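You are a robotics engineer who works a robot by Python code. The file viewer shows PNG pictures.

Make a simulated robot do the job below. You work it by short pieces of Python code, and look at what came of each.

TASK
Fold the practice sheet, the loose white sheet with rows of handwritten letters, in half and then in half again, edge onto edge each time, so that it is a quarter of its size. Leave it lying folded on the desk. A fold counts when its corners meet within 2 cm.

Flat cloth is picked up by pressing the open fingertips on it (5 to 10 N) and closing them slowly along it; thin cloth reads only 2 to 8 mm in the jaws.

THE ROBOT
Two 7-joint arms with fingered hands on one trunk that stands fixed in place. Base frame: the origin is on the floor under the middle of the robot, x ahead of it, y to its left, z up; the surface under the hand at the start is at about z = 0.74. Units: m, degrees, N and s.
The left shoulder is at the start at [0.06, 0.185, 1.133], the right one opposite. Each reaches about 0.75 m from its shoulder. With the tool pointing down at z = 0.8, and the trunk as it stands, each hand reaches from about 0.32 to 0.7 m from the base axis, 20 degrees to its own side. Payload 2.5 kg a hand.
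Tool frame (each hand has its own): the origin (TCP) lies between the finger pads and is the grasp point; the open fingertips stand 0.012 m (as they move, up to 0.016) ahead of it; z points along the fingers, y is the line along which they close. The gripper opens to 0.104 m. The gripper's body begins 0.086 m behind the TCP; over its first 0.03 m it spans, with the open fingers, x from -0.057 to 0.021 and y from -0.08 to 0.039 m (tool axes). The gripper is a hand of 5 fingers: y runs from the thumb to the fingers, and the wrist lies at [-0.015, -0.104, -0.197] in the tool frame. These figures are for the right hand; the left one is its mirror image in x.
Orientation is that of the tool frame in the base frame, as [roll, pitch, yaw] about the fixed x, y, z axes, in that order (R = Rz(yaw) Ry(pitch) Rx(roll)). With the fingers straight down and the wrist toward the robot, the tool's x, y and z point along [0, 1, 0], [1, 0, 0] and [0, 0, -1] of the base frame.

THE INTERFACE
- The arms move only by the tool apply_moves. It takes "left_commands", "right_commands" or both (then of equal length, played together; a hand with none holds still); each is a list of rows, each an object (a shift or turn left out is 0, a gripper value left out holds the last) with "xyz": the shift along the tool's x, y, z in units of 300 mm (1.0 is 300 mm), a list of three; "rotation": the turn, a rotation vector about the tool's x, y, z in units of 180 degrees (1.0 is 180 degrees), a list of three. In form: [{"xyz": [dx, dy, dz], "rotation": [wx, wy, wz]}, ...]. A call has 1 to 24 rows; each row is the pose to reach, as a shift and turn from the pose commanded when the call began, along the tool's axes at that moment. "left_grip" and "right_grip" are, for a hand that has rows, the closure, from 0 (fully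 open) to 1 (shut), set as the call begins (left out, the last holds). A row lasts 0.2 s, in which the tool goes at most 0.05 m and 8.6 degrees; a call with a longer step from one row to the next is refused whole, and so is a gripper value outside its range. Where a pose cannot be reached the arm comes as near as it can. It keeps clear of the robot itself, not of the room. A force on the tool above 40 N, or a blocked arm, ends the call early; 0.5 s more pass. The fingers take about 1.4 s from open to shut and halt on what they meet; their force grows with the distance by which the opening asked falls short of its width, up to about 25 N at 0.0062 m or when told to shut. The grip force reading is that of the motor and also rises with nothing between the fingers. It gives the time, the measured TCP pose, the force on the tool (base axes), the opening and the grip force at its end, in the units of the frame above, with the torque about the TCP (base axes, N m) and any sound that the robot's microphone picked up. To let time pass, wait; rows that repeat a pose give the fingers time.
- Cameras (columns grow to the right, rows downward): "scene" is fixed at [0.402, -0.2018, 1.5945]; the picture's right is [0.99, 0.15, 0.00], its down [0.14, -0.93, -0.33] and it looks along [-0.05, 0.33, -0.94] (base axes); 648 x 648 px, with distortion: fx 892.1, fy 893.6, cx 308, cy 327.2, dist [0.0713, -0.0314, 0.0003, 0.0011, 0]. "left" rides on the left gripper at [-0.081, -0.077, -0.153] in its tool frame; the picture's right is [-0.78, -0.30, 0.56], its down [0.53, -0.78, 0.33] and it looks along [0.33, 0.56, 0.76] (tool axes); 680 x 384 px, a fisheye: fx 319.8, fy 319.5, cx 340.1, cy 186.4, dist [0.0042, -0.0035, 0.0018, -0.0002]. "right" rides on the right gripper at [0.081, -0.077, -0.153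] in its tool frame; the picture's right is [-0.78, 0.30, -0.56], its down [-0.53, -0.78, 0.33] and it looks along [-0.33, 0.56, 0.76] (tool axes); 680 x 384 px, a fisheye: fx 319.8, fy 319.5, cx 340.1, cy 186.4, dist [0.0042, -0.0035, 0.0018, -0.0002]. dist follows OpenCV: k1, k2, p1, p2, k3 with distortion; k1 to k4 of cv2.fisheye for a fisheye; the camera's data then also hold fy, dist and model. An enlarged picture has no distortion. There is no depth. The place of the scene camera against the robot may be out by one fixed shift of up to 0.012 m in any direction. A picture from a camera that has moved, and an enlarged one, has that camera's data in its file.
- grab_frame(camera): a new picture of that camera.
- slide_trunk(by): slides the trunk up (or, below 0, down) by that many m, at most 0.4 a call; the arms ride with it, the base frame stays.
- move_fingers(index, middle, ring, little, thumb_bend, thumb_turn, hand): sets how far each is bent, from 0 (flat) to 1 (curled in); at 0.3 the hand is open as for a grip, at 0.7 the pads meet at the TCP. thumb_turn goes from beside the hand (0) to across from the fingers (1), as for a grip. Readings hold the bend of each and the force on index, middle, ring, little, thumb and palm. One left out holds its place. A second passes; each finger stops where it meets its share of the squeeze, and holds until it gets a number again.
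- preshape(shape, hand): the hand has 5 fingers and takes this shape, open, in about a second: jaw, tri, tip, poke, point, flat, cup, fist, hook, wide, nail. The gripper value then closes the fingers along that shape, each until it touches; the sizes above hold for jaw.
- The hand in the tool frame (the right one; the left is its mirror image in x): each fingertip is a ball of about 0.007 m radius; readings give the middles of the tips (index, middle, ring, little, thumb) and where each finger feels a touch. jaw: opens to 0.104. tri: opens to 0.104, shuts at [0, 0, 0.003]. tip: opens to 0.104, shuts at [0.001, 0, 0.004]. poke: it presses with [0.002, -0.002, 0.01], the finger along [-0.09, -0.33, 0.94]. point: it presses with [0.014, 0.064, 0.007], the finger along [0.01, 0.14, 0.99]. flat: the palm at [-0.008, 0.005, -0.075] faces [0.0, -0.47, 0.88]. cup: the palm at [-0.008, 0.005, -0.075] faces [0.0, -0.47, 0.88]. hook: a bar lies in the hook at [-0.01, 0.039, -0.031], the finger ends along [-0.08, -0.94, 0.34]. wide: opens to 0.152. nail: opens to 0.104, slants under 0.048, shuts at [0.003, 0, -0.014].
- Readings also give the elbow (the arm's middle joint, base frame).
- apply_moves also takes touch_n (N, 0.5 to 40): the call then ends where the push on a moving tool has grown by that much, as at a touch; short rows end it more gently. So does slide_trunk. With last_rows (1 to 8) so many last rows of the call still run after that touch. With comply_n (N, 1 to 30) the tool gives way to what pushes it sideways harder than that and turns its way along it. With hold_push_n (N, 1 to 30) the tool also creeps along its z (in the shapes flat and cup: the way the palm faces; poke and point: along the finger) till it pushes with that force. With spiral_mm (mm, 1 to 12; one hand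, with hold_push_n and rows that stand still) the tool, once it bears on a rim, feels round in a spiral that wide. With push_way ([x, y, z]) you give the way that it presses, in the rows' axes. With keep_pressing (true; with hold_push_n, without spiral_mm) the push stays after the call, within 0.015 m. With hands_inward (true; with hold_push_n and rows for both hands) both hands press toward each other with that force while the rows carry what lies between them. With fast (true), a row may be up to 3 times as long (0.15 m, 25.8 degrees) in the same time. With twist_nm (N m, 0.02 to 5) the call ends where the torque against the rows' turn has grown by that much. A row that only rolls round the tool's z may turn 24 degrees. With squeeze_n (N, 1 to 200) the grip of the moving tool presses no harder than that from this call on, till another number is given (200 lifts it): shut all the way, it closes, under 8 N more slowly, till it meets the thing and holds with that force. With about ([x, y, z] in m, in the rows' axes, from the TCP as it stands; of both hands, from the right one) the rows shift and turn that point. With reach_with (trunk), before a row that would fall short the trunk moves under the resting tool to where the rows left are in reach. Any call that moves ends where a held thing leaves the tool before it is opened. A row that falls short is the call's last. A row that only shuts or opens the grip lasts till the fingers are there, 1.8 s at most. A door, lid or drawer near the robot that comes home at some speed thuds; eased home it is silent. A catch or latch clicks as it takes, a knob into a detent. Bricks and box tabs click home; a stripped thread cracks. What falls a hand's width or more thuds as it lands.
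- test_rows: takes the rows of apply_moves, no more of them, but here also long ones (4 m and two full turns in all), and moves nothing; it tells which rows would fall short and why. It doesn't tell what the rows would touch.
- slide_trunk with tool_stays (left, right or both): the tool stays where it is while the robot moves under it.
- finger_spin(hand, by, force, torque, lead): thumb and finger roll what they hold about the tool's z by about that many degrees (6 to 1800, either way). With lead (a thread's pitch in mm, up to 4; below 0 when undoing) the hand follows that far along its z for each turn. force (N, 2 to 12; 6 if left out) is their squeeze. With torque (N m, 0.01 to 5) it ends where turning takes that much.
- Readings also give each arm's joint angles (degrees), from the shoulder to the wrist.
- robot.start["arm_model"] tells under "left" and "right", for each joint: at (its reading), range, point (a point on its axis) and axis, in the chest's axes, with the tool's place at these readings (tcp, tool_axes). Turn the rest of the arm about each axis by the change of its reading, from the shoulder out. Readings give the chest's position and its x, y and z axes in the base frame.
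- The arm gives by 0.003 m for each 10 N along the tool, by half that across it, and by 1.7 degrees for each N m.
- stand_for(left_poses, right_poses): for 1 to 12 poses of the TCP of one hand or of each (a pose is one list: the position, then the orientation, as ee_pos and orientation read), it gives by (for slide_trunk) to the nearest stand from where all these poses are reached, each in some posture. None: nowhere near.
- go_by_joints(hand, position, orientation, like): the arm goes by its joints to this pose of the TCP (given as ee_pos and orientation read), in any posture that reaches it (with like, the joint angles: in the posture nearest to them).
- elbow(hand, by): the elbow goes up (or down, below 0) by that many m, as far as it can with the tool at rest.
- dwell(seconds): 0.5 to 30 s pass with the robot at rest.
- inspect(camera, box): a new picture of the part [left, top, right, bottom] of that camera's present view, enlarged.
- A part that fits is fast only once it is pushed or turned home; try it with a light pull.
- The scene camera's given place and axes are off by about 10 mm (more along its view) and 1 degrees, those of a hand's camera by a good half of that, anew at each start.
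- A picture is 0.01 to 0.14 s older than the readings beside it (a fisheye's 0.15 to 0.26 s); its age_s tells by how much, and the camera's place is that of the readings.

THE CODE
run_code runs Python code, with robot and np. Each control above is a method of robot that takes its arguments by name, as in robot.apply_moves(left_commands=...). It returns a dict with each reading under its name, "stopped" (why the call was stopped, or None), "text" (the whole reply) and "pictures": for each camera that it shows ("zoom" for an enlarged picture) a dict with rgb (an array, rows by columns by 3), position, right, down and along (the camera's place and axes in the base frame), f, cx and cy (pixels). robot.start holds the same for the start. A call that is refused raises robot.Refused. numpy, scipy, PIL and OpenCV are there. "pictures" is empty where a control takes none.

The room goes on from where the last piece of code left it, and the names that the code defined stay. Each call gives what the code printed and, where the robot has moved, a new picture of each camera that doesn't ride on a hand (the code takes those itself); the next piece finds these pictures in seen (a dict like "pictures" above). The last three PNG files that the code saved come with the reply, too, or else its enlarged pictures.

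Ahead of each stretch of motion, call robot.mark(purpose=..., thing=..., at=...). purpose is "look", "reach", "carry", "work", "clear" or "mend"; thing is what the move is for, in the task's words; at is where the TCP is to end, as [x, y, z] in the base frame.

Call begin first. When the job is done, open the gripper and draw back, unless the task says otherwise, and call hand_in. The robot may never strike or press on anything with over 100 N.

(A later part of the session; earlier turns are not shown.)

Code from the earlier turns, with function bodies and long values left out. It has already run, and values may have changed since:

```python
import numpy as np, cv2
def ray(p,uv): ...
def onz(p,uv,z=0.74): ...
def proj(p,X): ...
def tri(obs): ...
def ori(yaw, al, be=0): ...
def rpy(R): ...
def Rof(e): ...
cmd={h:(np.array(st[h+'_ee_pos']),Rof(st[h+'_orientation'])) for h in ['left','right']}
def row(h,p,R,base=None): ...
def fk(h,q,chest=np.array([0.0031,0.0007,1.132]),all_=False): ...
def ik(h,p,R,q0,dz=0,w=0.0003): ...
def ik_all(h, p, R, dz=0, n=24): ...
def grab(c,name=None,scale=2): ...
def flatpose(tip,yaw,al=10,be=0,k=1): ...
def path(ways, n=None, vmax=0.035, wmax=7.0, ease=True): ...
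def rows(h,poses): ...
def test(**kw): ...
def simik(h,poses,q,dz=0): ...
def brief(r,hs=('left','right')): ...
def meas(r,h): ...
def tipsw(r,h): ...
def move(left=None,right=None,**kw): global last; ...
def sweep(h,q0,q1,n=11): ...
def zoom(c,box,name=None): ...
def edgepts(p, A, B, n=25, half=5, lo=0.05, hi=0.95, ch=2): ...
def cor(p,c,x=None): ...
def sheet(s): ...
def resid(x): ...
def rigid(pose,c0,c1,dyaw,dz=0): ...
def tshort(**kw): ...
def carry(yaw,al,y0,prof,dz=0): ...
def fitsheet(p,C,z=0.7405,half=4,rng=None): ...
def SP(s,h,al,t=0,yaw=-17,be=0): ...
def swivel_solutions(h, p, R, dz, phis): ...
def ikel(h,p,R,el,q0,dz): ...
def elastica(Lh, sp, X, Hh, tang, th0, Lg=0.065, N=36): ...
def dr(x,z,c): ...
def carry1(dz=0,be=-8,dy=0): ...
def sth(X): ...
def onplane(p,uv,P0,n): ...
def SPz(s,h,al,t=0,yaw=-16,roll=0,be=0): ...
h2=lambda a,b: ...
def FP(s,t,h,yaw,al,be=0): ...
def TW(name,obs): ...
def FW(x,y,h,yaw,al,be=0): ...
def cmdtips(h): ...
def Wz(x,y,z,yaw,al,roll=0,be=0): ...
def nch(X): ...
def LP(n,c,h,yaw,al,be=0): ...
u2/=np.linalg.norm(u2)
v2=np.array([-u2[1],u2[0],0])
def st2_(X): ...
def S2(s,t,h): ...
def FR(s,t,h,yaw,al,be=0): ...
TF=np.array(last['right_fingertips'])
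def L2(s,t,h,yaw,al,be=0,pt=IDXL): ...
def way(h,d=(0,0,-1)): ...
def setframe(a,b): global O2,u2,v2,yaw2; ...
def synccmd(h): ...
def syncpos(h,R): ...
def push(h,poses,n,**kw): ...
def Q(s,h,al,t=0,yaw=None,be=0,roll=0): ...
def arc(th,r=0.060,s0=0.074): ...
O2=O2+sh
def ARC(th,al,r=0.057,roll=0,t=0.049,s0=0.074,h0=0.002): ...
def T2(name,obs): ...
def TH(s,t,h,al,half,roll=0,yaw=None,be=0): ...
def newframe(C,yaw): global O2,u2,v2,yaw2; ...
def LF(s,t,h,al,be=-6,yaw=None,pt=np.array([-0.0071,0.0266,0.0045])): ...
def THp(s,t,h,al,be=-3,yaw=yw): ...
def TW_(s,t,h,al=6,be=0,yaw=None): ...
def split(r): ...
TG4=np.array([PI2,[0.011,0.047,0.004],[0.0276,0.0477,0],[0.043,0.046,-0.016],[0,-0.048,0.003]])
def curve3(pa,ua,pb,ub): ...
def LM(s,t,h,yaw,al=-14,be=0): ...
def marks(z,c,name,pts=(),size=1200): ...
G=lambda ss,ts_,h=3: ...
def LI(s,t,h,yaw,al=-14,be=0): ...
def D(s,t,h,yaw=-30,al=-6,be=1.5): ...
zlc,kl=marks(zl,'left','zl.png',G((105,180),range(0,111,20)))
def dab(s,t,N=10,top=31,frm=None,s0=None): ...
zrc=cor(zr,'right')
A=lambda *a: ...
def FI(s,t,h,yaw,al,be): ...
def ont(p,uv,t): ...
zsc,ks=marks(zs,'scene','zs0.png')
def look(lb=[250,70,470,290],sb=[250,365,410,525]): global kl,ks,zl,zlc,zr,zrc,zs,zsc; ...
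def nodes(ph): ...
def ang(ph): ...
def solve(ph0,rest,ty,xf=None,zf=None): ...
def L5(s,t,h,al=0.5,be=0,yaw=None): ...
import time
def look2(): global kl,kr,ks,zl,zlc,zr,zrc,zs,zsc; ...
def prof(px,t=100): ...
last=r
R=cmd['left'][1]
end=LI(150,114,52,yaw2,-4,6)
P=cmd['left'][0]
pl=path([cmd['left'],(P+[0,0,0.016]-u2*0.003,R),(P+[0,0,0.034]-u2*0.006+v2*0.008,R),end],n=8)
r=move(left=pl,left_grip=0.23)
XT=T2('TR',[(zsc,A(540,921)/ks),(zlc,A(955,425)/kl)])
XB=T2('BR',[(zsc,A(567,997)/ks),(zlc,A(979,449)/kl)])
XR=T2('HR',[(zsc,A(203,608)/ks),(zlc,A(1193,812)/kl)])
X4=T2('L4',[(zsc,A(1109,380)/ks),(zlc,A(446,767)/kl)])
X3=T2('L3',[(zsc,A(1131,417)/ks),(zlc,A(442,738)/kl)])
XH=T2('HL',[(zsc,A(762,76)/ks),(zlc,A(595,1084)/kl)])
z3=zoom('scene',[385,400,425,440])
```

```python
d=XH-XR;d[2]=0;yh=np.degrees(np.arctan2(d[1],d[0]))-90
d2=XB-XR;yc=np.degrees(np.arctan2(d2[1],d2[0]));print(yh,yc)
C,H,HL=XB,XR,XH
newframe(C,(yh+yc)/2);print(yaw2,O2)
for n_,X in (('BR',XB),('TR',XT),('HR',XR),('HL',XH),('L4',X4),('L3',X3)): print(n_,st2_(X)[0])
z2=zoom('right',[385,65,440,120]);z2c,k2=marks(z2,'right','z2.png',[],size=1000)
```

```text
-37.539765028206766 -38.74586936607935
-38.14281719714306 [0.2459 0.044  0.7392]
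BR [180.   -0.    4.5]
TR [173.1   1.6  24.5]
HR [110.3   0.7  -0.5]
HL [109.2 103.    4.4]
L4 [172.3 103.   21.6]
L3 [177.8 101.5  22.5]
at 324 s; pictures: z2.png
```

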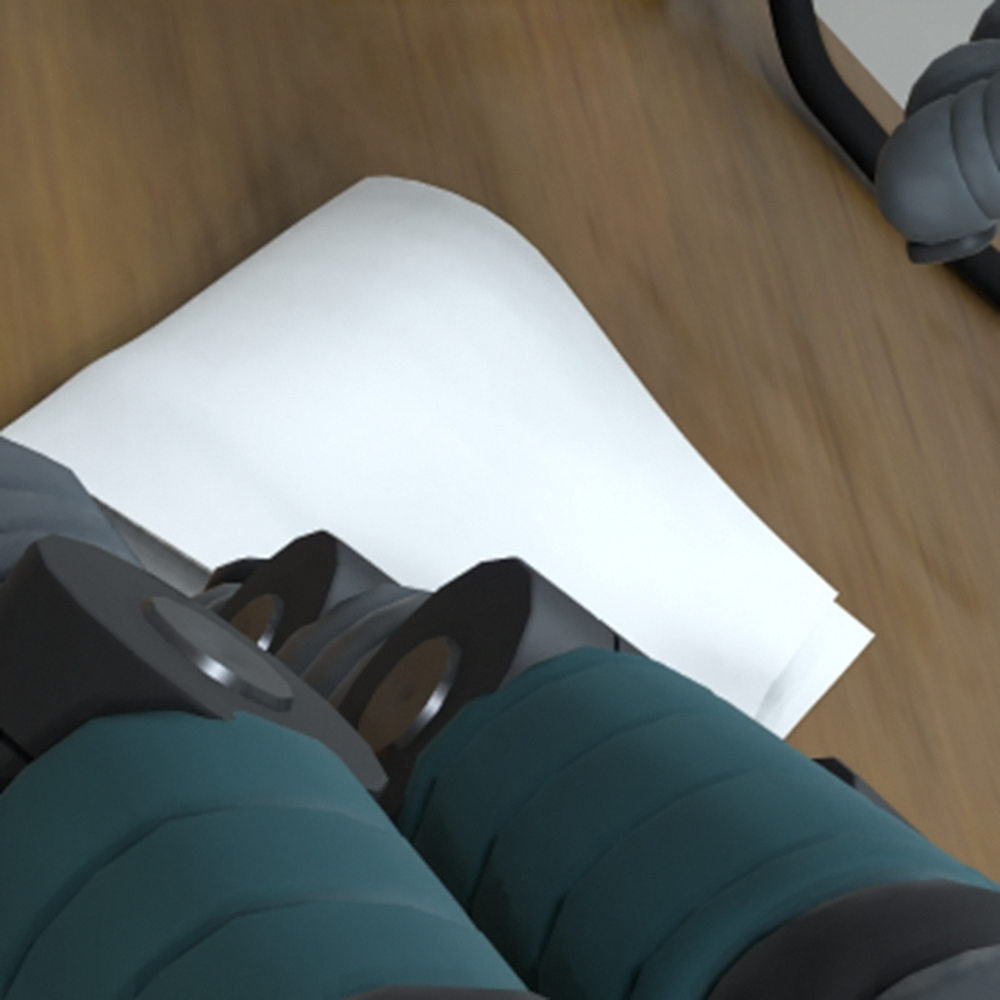

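```python
px=np.array([(368,177),(395,177),(440,187),(480,205),(515,229),(550,264),(590,313),(630,365),(680,432),(740,500),(790,552),(838,599)])
for t in (102.5,):
    q=ont(z2c,px/k2,t)[:,[0,2]];d=np.diff(q,axis=0);print(q.tolist());print('slopes',np.round(np.degrees(np.arctan2(d[:,1],d[:,0]))),'len',np.round(np.linalg.norm(d,axis=1),1))
# right edge, top (crease 1 of the flap) and bottom
tS=np.array([(230,633),(270,670),(320,712),(360,750),(420,808),(480,866)]);tL=np.array([(1193,812),(1140,722),(1090,645),(1040,560),(990,480),(955,425)])
print(curve3(zsc,tS/ks,zlc,tL/kl))
eS=np.array([(1109,380),(1060,428),(1000,497),(950,535),(900,570),(865,612),(828,657),(790,680),(750,706),(720,742),(690,778),(640,820),(590,860),(560,893)])
eL=np.array([(446,767),(500,728),(580,680),(660,628),(730,583),(800,530),(880,472),(955,425)])
print(curve3(zsc,eS/ks,zlc,eL/kl))
hS=np.array([(700,134),(620,212),(540,290),(460,367),(400,420),(340,474),(280,532),(230,582)])
hL=np.array([(595,1084),(700,1037),(800,992),(900,948),(1000,903),(1100,855),(1193,812)])
print(curve3(zsc,hS/ks,zlc,hL/kl))
```

```text
[[109.1, 8.4], [110.8, 10.6], [114.4, 13.8], [118.3, 16.1], [122.4, 17.6], [127.3, 18.6], [133.7, 19.2], [140.4, 19.7], [148.9, 20.2], [158.2, 21.4], [165.5, 22.7], [172.3, 24.1]]
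slopes [52. 42. 31. 20. 12.  5.  4.  3.  7. 10. 12.] len [2.8 4.8 4.5 4.4 5.  6.4 6.7 8.5 9.4 7.4 6.9]
[[116.3   0.6   5.2   0. ]
 [124.    0.6   8.7   0. ]
 [133.3   1.   13.7   0. ]
 [140.9   1.   17.    0. ]
 [152.1   1.   20.9   0. ]
 [162.9   1.2  23.2   0. ]]
[[172.3 103.   21.6   0.5]
 [172.5  94.   22.2   0.1]
 [173.5  82.5  20.8   0.2]
 [172.7  74.2  21.5   0.1]
 [171.8  66.   22.9   0. ]
 [172.5  59.3  21.9   0.1]
 [173.3  51.8  20.8   0.2]
 [172.3  46.2  22.3   0.2]
 [171.5  39.7  23.9   0.2]
 [172.2  33.9  23.7   0. ]
 [172.9  28.   23.6   0.1]
 [172.6  19.6  24.9   0.1]
 [172.1  11.4  26.2   0. ]
 [172.5   5.9  25.5   0. ]]
[[109.2  91.8   4.5   0.1]
 [109.4  76.9   3.1   0.1]
 [109.7  62.    1.7   0.1]
 [109.8  47.4   0.4   0. ]
 [109.7  36.7   0.5   0.1]
 [109.6  26.1   0.6   0.2]
 [109.9  15.1   0.3   0.2]
 [110.2   5.7  -0.4   0.2]]
at 324 s; pictures: none, as the robot has not moved
```

```python
yR=72+(yaw2+30.14)
print(st2_(tipsw(last,'left')),st2_(tipsw(last,'right')))
wl=[cmd['left'],LI(126,72,44,yaw2,-5,9),LI(114.5,29,30,yaw2,-6,12),LI(115,25.5,14,yaw2,-6,12)]
wr=[cmd['right'],FI(113,-25,42,yR,8,-6),FI(113,6,32,yR,8,-6),FI(115.5,7,13,yR,8,-6)]
n=13
pl=path(wl,n=n);pr=path(wr,n=n)
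for (P,R),(Q,S) in zip(pl,pr):
    a=P+TG4@R.T;b=Q+TF@S.T
    print(st2_(a[0])[0],st2_(b[:3]).tolist(),round(np.linalg.norm(a[:,None]-b[None],axis=2).min()*1e3))
print(st2_(a),st2_(b))
print(tshort(left=pl,right=pr))
print(tshort(left=pl+path([pl[-1],LI(115,58,10,yaw2,-6,12)],n=4)))
```

```text
[[143.1 118.   50.4]
 [141.  134.3  52.7]
 [139.1 149.3  57.5]
 [139.  163.6  73.4]
 [ 49.4 109.   59.9]] [[ 131.7  -95.    45.5]
 [ 150.5  -77.5   45.2]
 [ 173.2  -77.6   49.4]
 [ 201.5  -94.3   61.9]
 [ 117.9 -145.    57.8]]
[139.8 109.2  51.1] [[128.8, -87.4, 45.2], [146.9, -70.2, 45.2], [170.2, -72.3, 49.2]] 180
[136.9 101.9  50. ] [[125.4, -79.1, 44.9], [143.9, -62.3, 44.8], [167.1, -64.8, 48.8]] 164
[133.7  93.7  48.6] [[122.4, -69.8, 44.5], [141.2, -53.4, 44.4], [164.4, -56.4, 48.4]] 147
[130.5  84.8  46.9] [[119.8, -59.7, 44.0], [139.0, -43.7, 43.9], [162.1, -47.3, 47.9]] 129
[127.2  75.6  44.9] [[117.6, -49.2, 43.5], [137.2, -33.6, 43.2], [160.2, -37.7, 47.2]] 110
[124.1  66.2  42.7] [[115.7, -38.6, 42.8], [135.5, -23.4, 42.6], [158.4, -27.9, 46.6]] 90
[120.8  55.6  40.5] [[113.7, -28.4, 42.2], [133.8, -13.5, 41.9], [156.6, -18.3, 45.9]] 70
[117.8  45.3  38.1] [[112.0, -17.6, 41.1], [132.1, -2.8, 40.8], [154.9, -7.7, 44.8]] 50
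[115.7  36.8  35.3] [[111.6, -4.9, 38.3], [131.7, 9.9, 38.0], [154.5, 4.9, 42.1]] 31
[114.6  30.9  32.1] [[112.3, 4.1, 34.4], [132.4, 18.9, 34.1], [155.2, 14.0, 38.1]] 22
[114.6  28.1  28. ] [[113.6, 6.5, 29.5], [133.7, 21.3, 29.2], [156.5, 16.5, 33.2]] 20
[114.8  26.3  21.2] [[114.8, 7.2, 21.6], [134.9, 22.0, 21.3], [157.7, 17.1, 25.3]] 19
[115.   25.5  14. ] [[115.5, 7.0, 13.0], [135.6, 21.8, 12.7], [158.4, 17.0, 16.7]] 19
[[115.   25.5  14. ]
 [115.   42.4  17.4]
 [116.1  57.8  24.7]
 [116.1  69.5  43.6]
 [ 20.6  29.3  25.8]] [[115.5   7.   13. ]
 [135.6  21.8  12.7]
 [158.4  17.   16.7]
 [184.3  -2.1  29.4]
 [ 95.3 -40.9  26.2]]
every row is in reach
every row is in reach
at 324 s; pictures: scene
```

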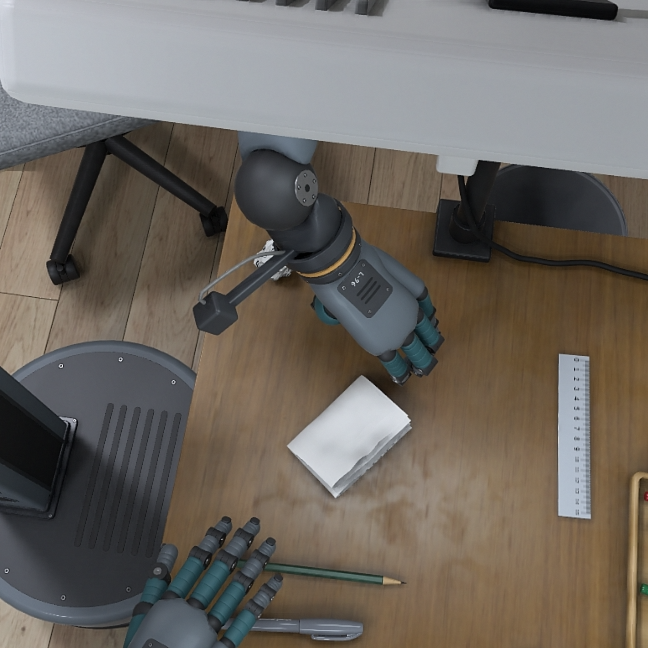

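```python
wl=[cmd['left'],LI(126,72,44,yaw2,-5,9),LI(114.5,30,30,yaw2,-6,12),LI(115,26,14,yaw2,-6,12)]
wr=[cmd['right'],FI(113,-25,42,yR,8,-4),FI(113,6,31,yR,8,-2.5),FI(115.3,7,12.5,yR,8,-2.5)]
pl=path(wl,n=12);pr=path(wr,n=12)
robot.mark(purpose='reach',thing='second fold of the practice sheet',at=[float(x) for x in pl[-1][0]])
r=move(left=pl,right=pr)
print(st2_(tipsw(r,'left')),st2_(tipsw(r,'right')))
time.sleep(0.4);look([260,60,500,300],sb=[260,365,420,525])
```

```text
t 327.0 stopped None
left [0.3183, 0.0251, 0.7634] [-173.0, -11.7, 51.1] F [-0.9, 0.2, 0.6] T [-0.05, -0.01, 0.02] w 0.0818 g 0.0 ff [0.0, 0.0, 0.0, 0.0, 0.1, 0.0] q [62.9, 25.4, -117.8, 115.3, 13.7, -69.8, 74.8]
right [0.3123, -0.1108, 0.715] [172.3, 2.5, 154.2] F [0.5, 0.0, 0.8] T [0.0, -0.04, 0.0] w 0.0391 g 0.0 ff [0.0, 0.0, 0.1, 0.0, 0.1, 0.1] q [-6.7, 40.5, -31.7, 101.5, -115.9, 37.7, 127.4]
["left joints allow a turn about the tool's z of: [50.0, -60.0]", "right joints allow a turn about the tool's z of: [40.0, -260.0]", 'chest position: [0.0028, -0.0009, 1.1967]']
[[114.6  25.9  13.1]
 [115.1  42.   16.9]
 [115.6  56.6  23.2]
 [118.2  69.1  40.3]
 [ 21.1  29.5  26.5]] [[114.5   6.   12.9]
 [135.5  20.9  10.6]
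 [158.1  17.9  13.5]
 [184.7  -1.9  25.2]
 [ 95.1 -41.1  28.4]]
at 327 s; pictures: scene, zl.png, zr.png, zs.png
```

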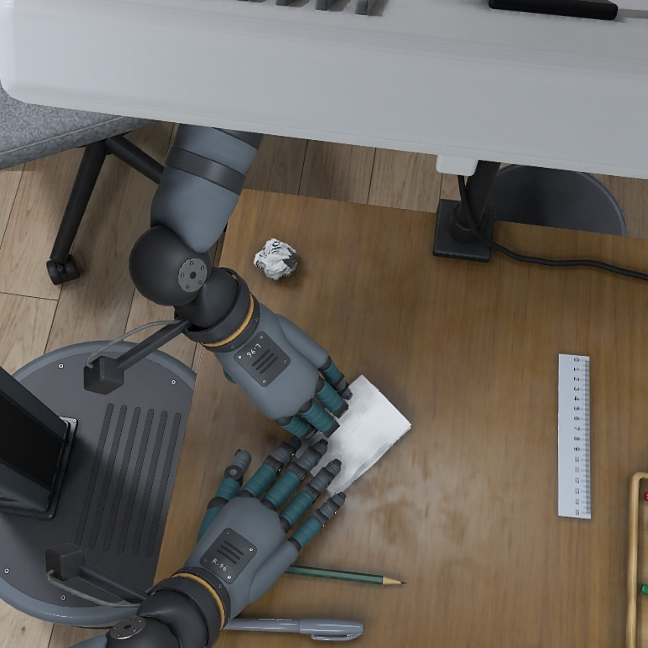

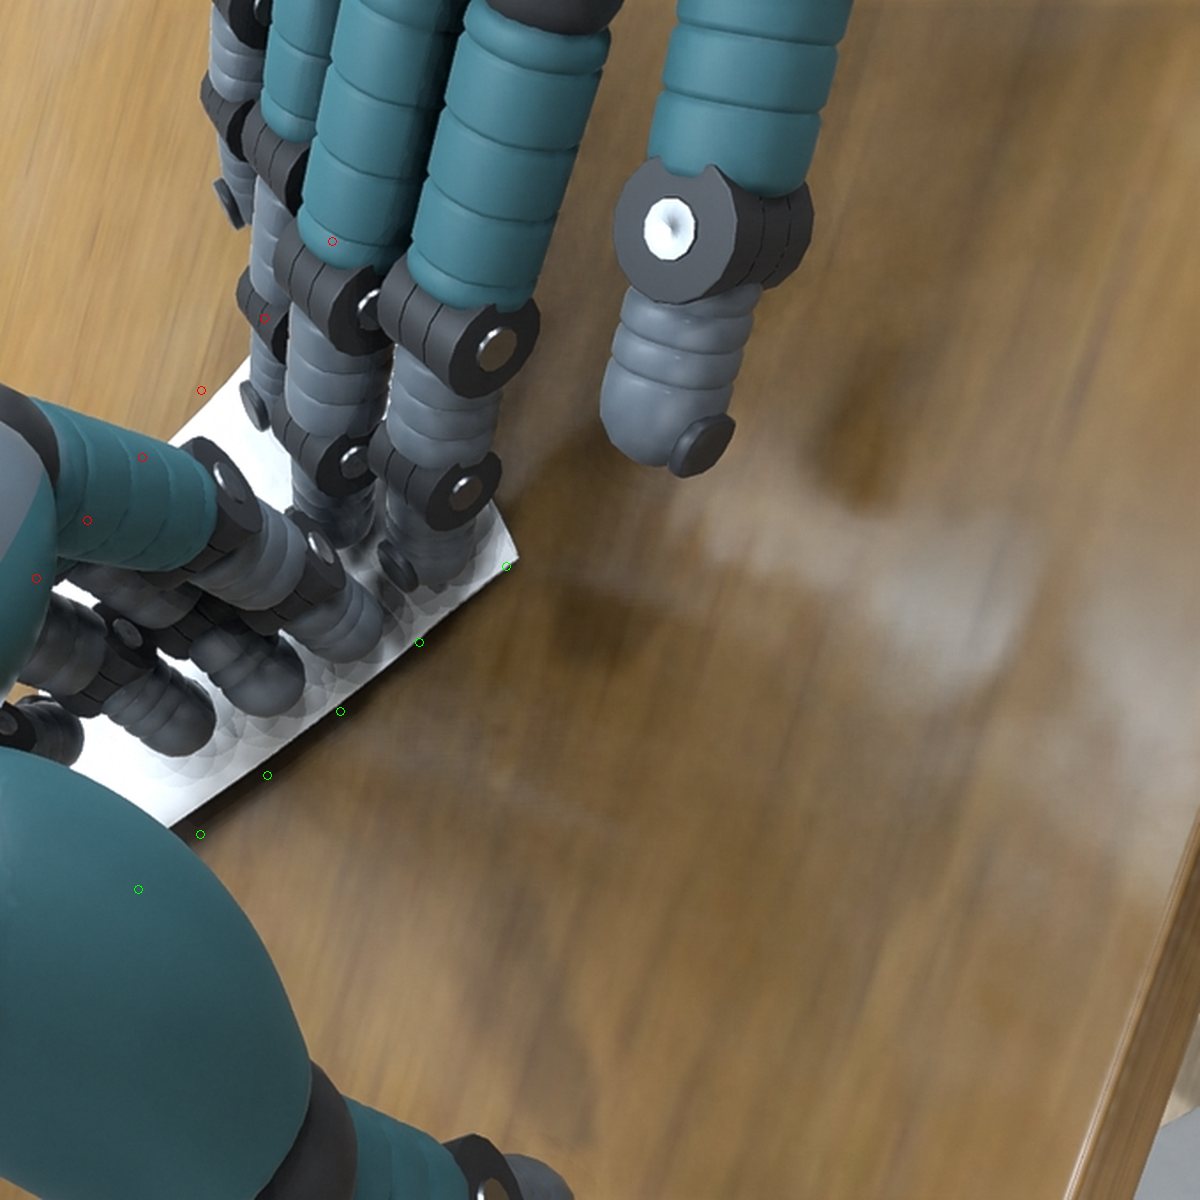

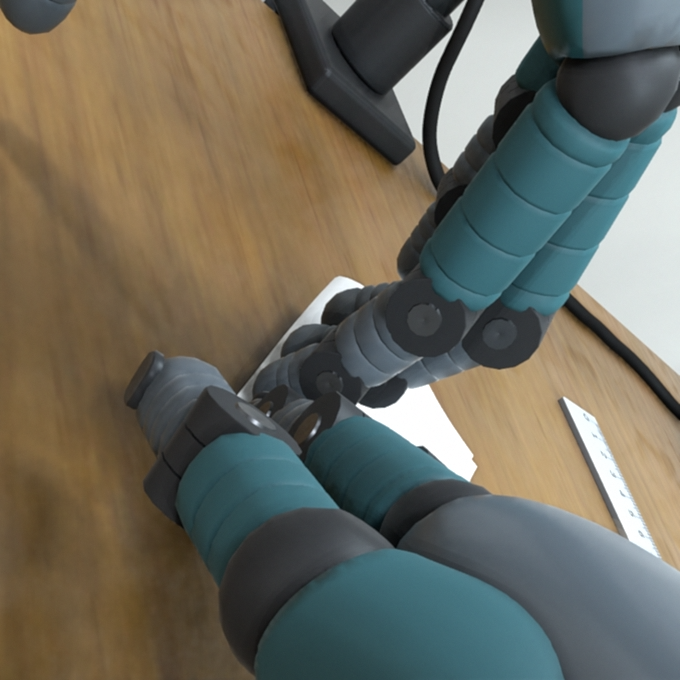

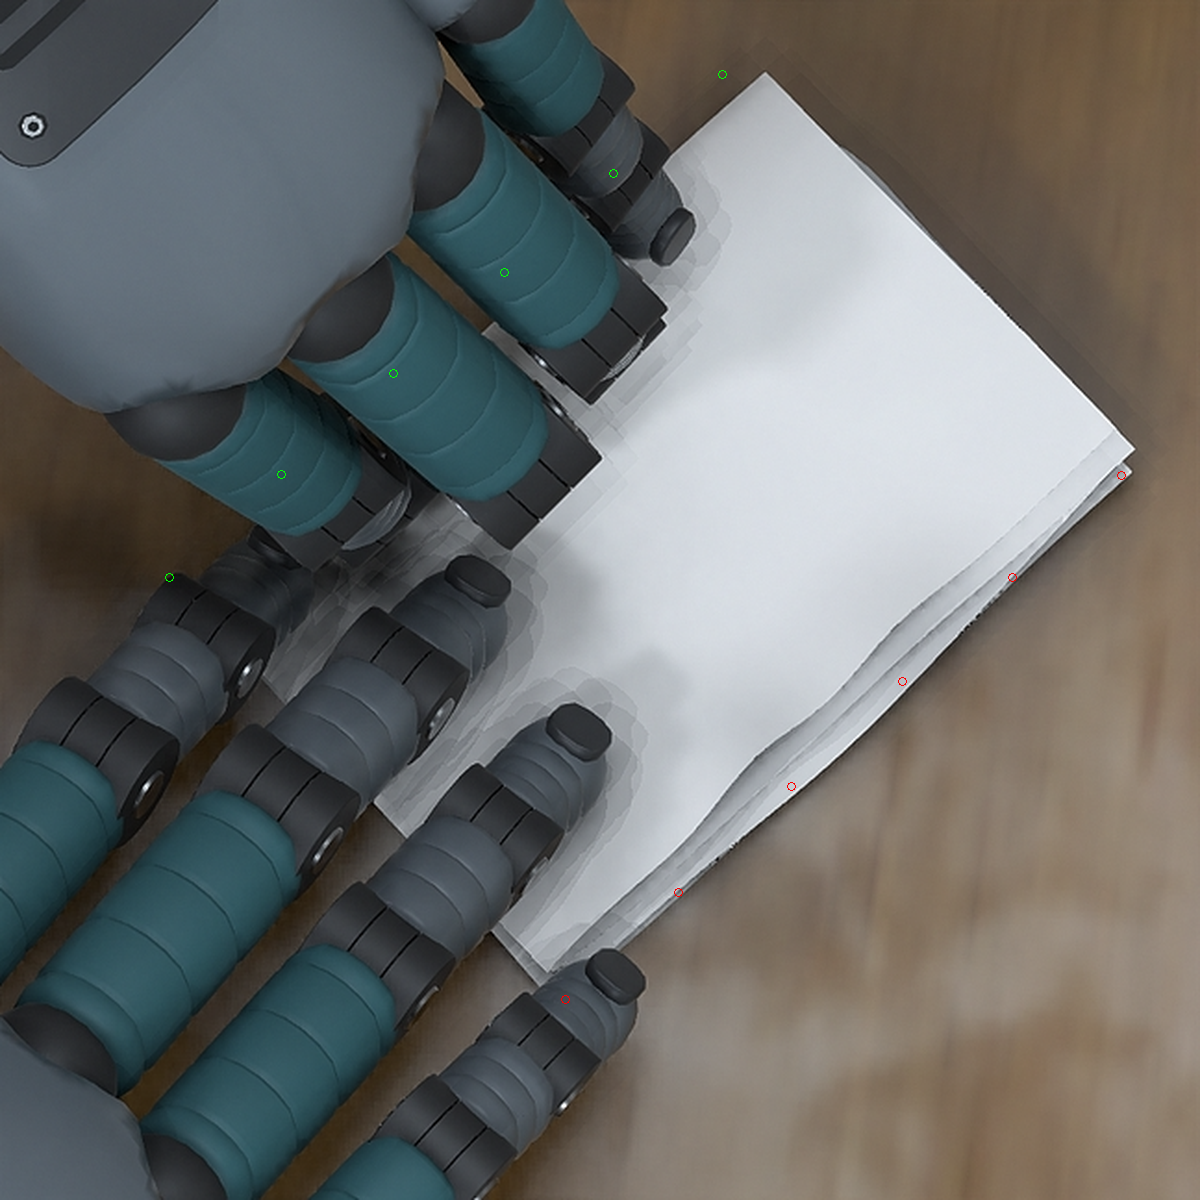

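```python
hl=np.array([(519,558),(440,622),(360,688),(260,762),(170,827)])
for h in (2,4,6): print(h,st2_(onz(zlc,hl/kl,0.7392+h/1e3)).tolist())
for h in (4,8,12): print(h,st2_(onz(zsc,np.array([(766,73),(680,150),(495,322),(1134,449),(1131,472),(540,983)])/ks,0.7392+h/1e3)).tolist())
P,R=FI(114,6,12,yR,8,-9);print(st2_(P+TF@R.T))
```

```text
2 [[105.2, -2.2, 2.0], [106.0, 15.5, 2.0], [106.6, 35.1, 2.0], [108.8, 61.4, 2.0], [111.2, 87.7, 2.0]]
4 [[104.0, -3.1, 4.0], [104.8, 14.3, 4.0], [105.4, 33.7, 4.0], [107.5, 59.6, 4.0], [110.0, 85.7, 4.0]]
6 [[102.8, -4.1, 6.0], [103.6, 13.2, 6.0], [104.2, 32.3, 6.0], [106.3, 57.9, 6.0], [108.7, 83.6, 6.0]]
4 [[109.0, 104.2, 4.0], [108.9, 88.4, 4.0], [109.2, 54.3, 4.0], [178.8, 103.5, 4.0], [180.7, 101.0, 4.0], [176.4, -1.0, 4.0]]
8 [[109.8, 103.2, 8.0], [109.7, 87.5, 8.0], [110.0, 53.6, 8.0], [179.3, 102.5, 8.0], [181.2, 100.0, 8.0], [176.8, -1.5, 8.0]]
12 [[110.6, 102.2, 12.0], [110.5, 86.6, 12.0], [110.8, 52.8, 12.0], [179.7, 101.5, 12.0], [181.6, 99.1, 12.0], [177.3, -2.0, 12.0]]
[[114.    6.   12. ]
 [134.1  20.8  12.9]
 [156.7  15.9  18. ]
 [181.9  -3.3  31.8]
 [ 93.1 -42.   23.6]]
at 327 s; pictures: none, as the robot has not moved
```

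```python
pr=path([cmd['right'],FI(114.3,7,11.3,yR,8,-9)],n=3)
robot.mark(purpose='work',thing='second fold of the practice sheet: hold it down',at=[float(x) for x in pr[-1][0]])
r=move(right=pr)
r=push('right',[cmd['right']]*5,12,keep_pressing=True)
print(st2_(tipsw(r,'right')))
R=cmd['left'][1]
robot.mark(purpose='work',thing='second fold of the practice sheet: crease it',at=[float(x) for x in LI(114.5,58,10,yaw2,-6,12)[0]])
P=cmd['left'][0]
r=push('left',[(P-u2*0.0005*min(i,2),R) for i in range(1,6)],12)
print(st2_(tipsw(r,'left')),st2_(tipsw(r,'right'))[0])
time.sleep(0.3);look([260,60,500,300],sb=[260,365,420,525])
```

```text
t 327.8 stopped None
left [0.3184, 0.025, 0.7638] [-173.0, -11.7, 51.1] F [-0.5, 0.4, -0.5] T [-0.03, 0.02, 0.02] w 0.0818 g 0.0 ff [0.0, 0.0, 0.0, 0.0, 0.0, 0.0] q [62.9, 25.4, -117.8, 115.4, 13.7, -69.8, 74.8]
right [0.3155, -0.1109, 0.7154] [172.2, 8.9, 154.1] F [-0.7, -0.3, -0.4] T [-0.03, -0.02, -0.01] w 0.0391 g 0.1 ff [0.0, 0.0, 0.0, 0.0, 0.1, 0.1] q [-10.2, 39.6, -30.6, 104.3, -124.4, 33.8, 128.5]
["right joints allow a turn about the tool's z of: [50.0, -180.0]", 'chest position: [0.0026, -0.0009, 1.1967]']
t 328.9 stopped None
left [0.3183, 0.0248, 0.7637] [-173.0, -11.7, 51.1] F [-0.1, -0.3, -0.5] T [0.02, -0.04, 0.0] w 0.0818 g 0.2 ff [0.0, 0.0, 0.0, 0.0, 0.0, 0.0] q [62.9, 25.4, -117.8, 115.2, 13.7, -69.7, 74.7]
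right [0.3156, -0.1091, 0.7053] [170.6, 8.9, 153.6] F [-0.6, -1.2, 8.3] T [0.73, -0.29, -0.02] w 0.04 g 0.1 ff [0.1, 0.0, 0.1, 0.1, 0.0, 0.0] q [-9.5, 39.2, -31.9, 101.0, -120.0, 30.7, 123.9]
["right joints allow a turn about the tool's z of: [50.0, -170.0]", 'chest position: [0.0026, 0.0006, 1.1975]']
[[112.7  10.5   7.5]
 [134.   25.8   8. ]
 [156.2  19.1   9.8]
 [181.3  -1.6  23.1]
 [ 91.7 -40.   15. ]]
t 330.4 stopped None
left [0.3181, 0.0243, 0.7565] [-174.4, -12.1, 51.7] F [-2.3, 2.0, 12.9] T [-0.33, -0.44, 0.02] w 0.0807 g 0.1 ff [0.6, 0.1, 0.0, 0.0, 0.1, 0.0] q [61.4, 25.2, -117.9, 113.9, 11.1, -69.5, 75.7]
right [0.3177, -0.1109, 0.7038] [169.7, 9.0, 153.5] F [-2.2, -4.2, 10.0] T [1.08, -0.47, -0.01] w 0.0405 g 0.1 ff [0.0, 0.0, 0.1, 0.0, 0.1, 0.0] q [-9.0, 39.2, -32.6, 99.3, -117.1, 29.1, 121.1]
["left joints allow a turn about the tool's z of: [50.0, -120.0]", 'chest position: [-0.0007, -0.0011, 1.1983]']
[[114.7  26.    8.4]
 [115.5  41.5  11.2]
 [115.8  56.1  17.6]
 [117.9  68.5  34.9]
 [ 21.4  28.5  18.4]] [115.2   9.9   9.4]
at 330 s; pictures: scene, zl.png, zr.png, zs.png
```

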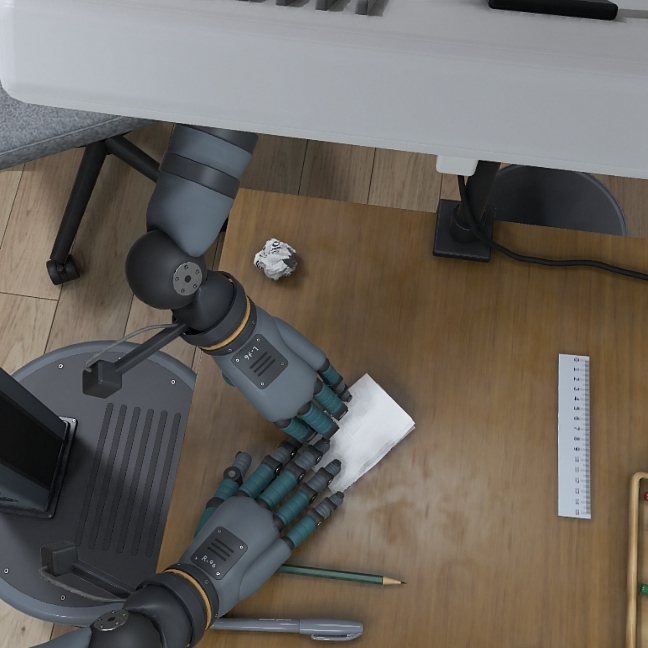

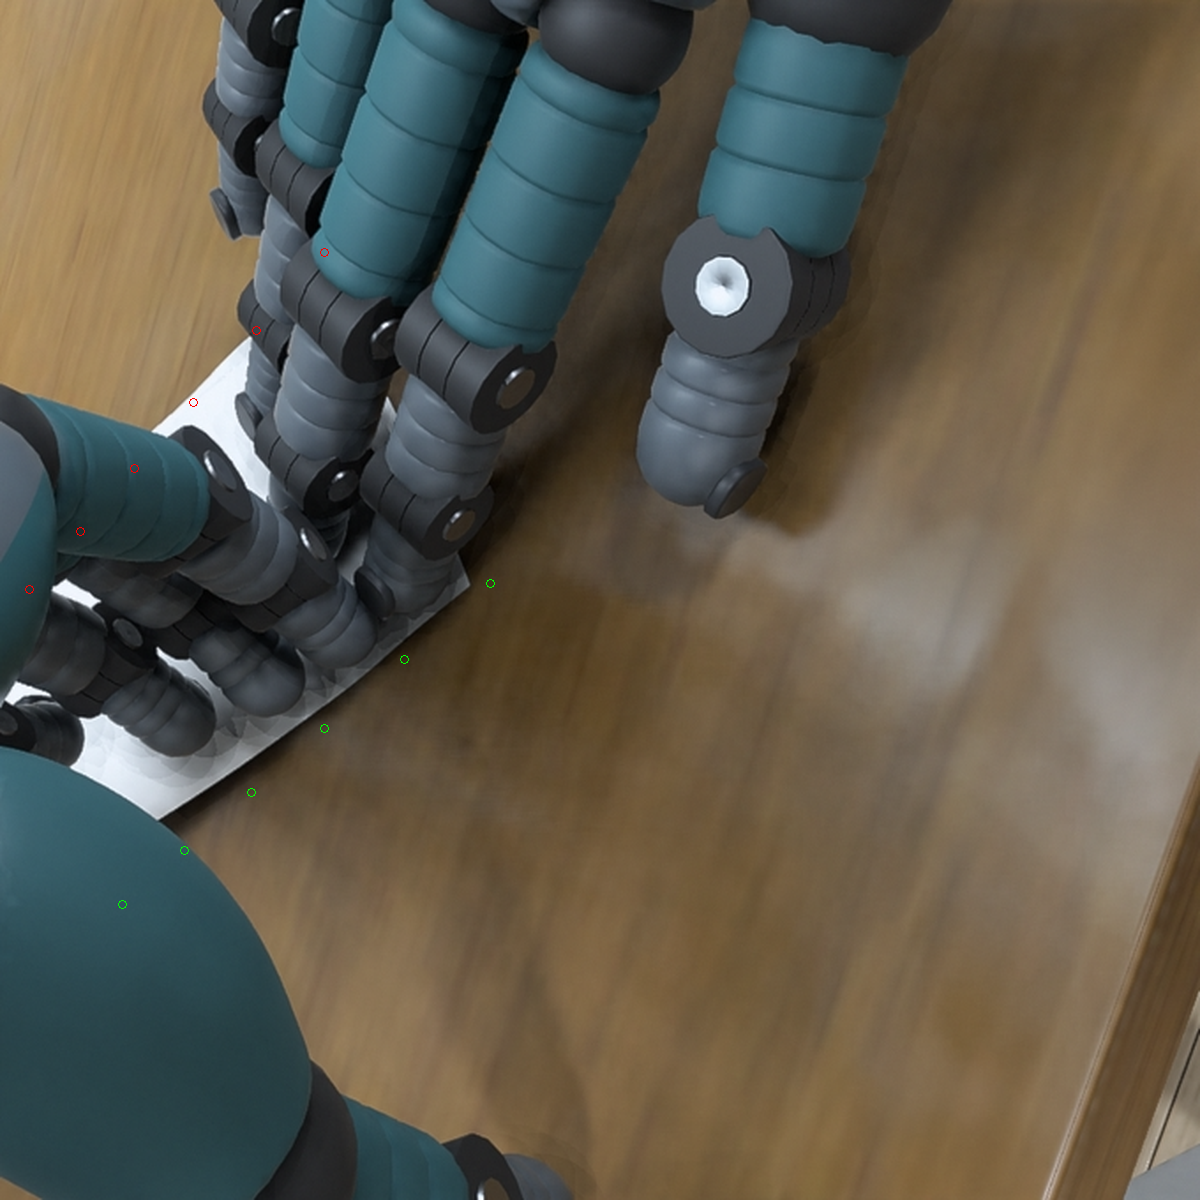

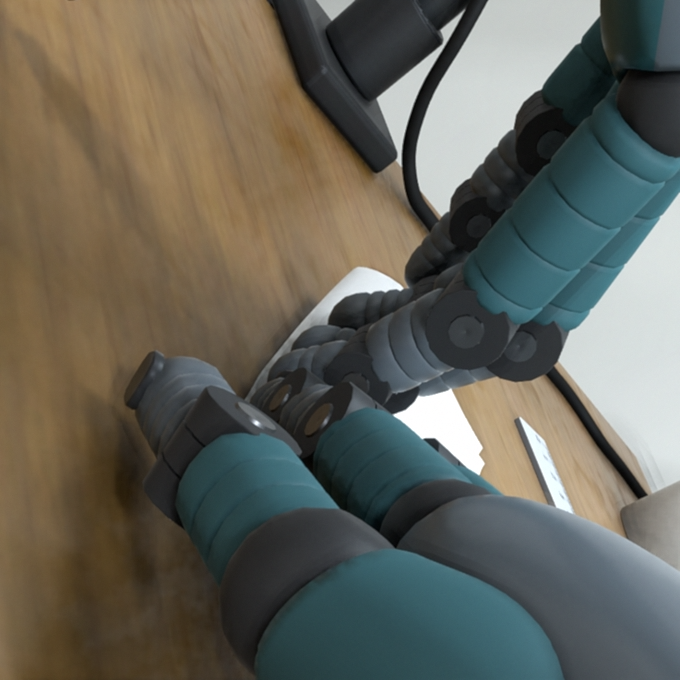

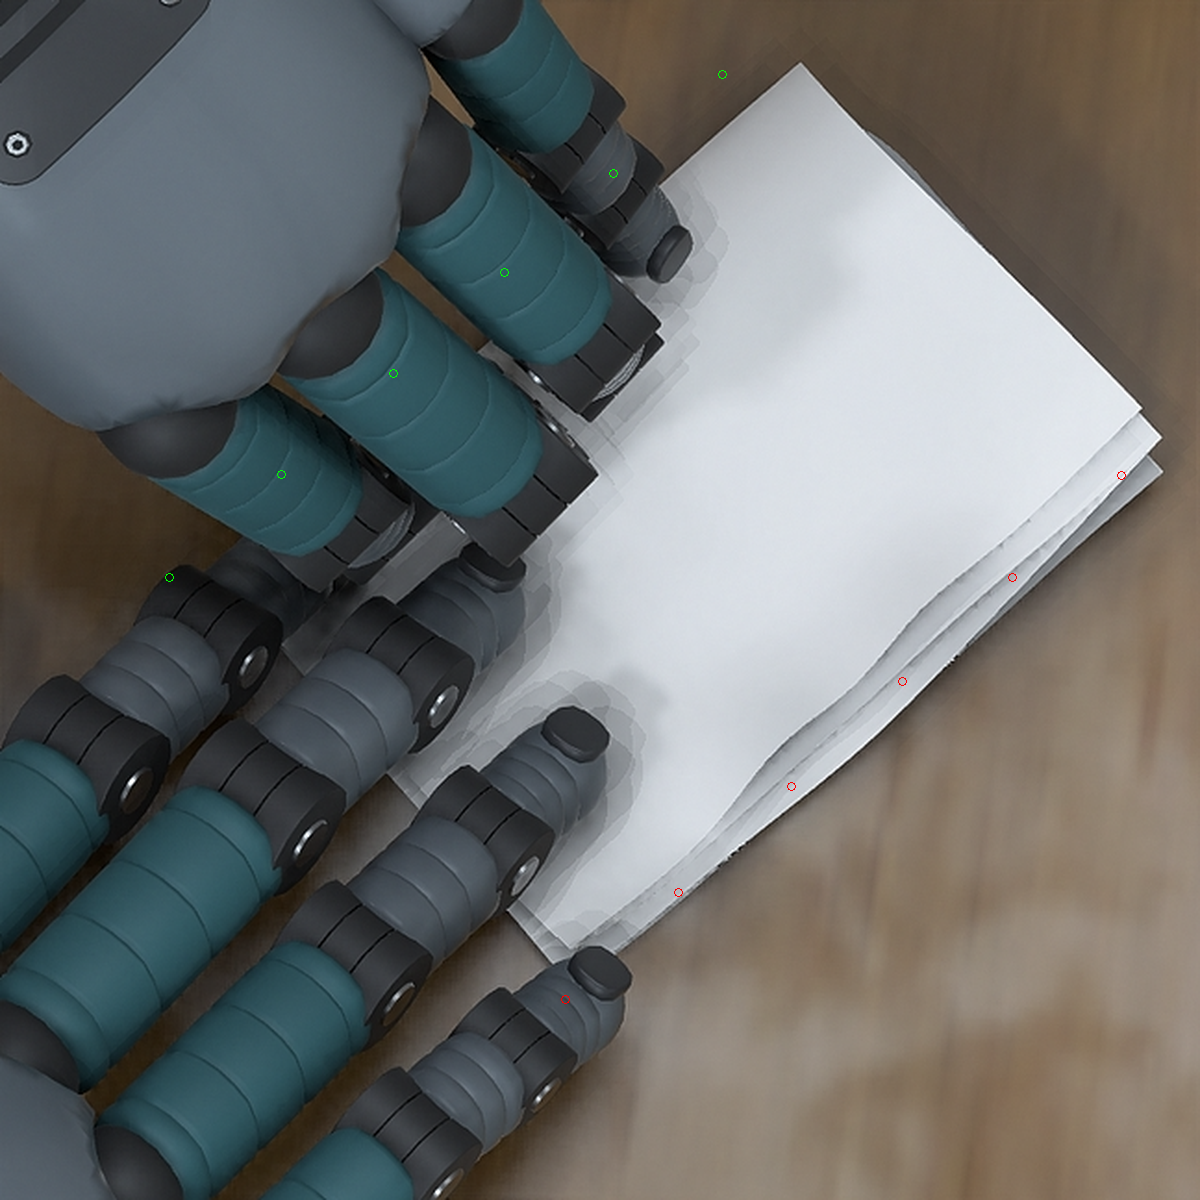

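```python
hl=np.array([(470,585),(400,643),(330,702),(250,762),(160,821)])
print(st2_(onz(zlc,hl/kl,0.7392+0.002)).tolist())
print(st2_(onz(zsc,np.array([(801,63),(670,180),(487,342)])/ks,0.7392+0.005)).tolist())
tip=st2_(onz(zsc,np.array([(487,342)])/ks,0.7392+0.003))[0];print(tip)
R=cmd['left'][1];P=cmd['left'][0];cur=st2_(tipsw(last,'left'))[0]
ds=(tip[0]+6-cur[0])/1e3;dt=(60-cur[1])/1e3;print(ds,dt)
pl=[(P+u2*ds*k/10+v2*dt*k/10,R) for k in range(1,11)]
r=push('left',pl,12)
print(st2_(tipsw(r,'left')),st2_(tipsw(r,'right'))[0])
time.sleep(0.3);look([260,60,500,300],sb=[260,365,420,525])
```

```text
[[108.0, 3.9, 2.0], [108.5, 20.1, 2.0], [108.9, 37.7, 2.0], [110.6, 58.9, 2.0], [114.1, 84.8, 2.0]]
[[111.4, 108.3, 5.0], [111.2, 84.4, 5.0], [110.7, 51.5, 5.0]]
[110.3  51.9   3. ]
0.0015999999999999942 0.034
t 332.9 stopped None
left [0.3371, 0.0438, 0.7556] [-174.5, -11.1, 50.6] F [-5.3, -7.3, 10.2] T [-0.45, -0.35, -0.47] w 0.0812 g 0.1 ff [0.0, 0.1, 0.1, 0.0, 0.0, 0.0] q [63.5, 30.3, -118.0, 113.1, 11.9, -62.1, 72.4]
right [0.32, -0.1082, 0.6999] [169.5, 9.1, 153.1] F [3.1, 3.7, 11.5] T [0.8, -0.36, -0.18] w 0.0412 g 0.0 ff [0.1, 0.0, 0.1, 0.0, 0.0, 0.1] q [-8.5, 38.1, -32.8, 98.2, -117.4, 28.8, 120.9]
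["left joints allow a turn about the tool's z of: [50.0, -120.0]", 'chest position: [0.002, -0.0018, 1.197]']
[[120.9  51.9   7.6]
 [118.7  67.6  10.2]
 [119.2  82.2  16.3]
 [121.6  95.   33.4]
 [ 24.3  56.5  17.4]] [115.9  15.2   8.4]
at 334 s; pictures: scene, zl.png, zr.png, zs.png
```

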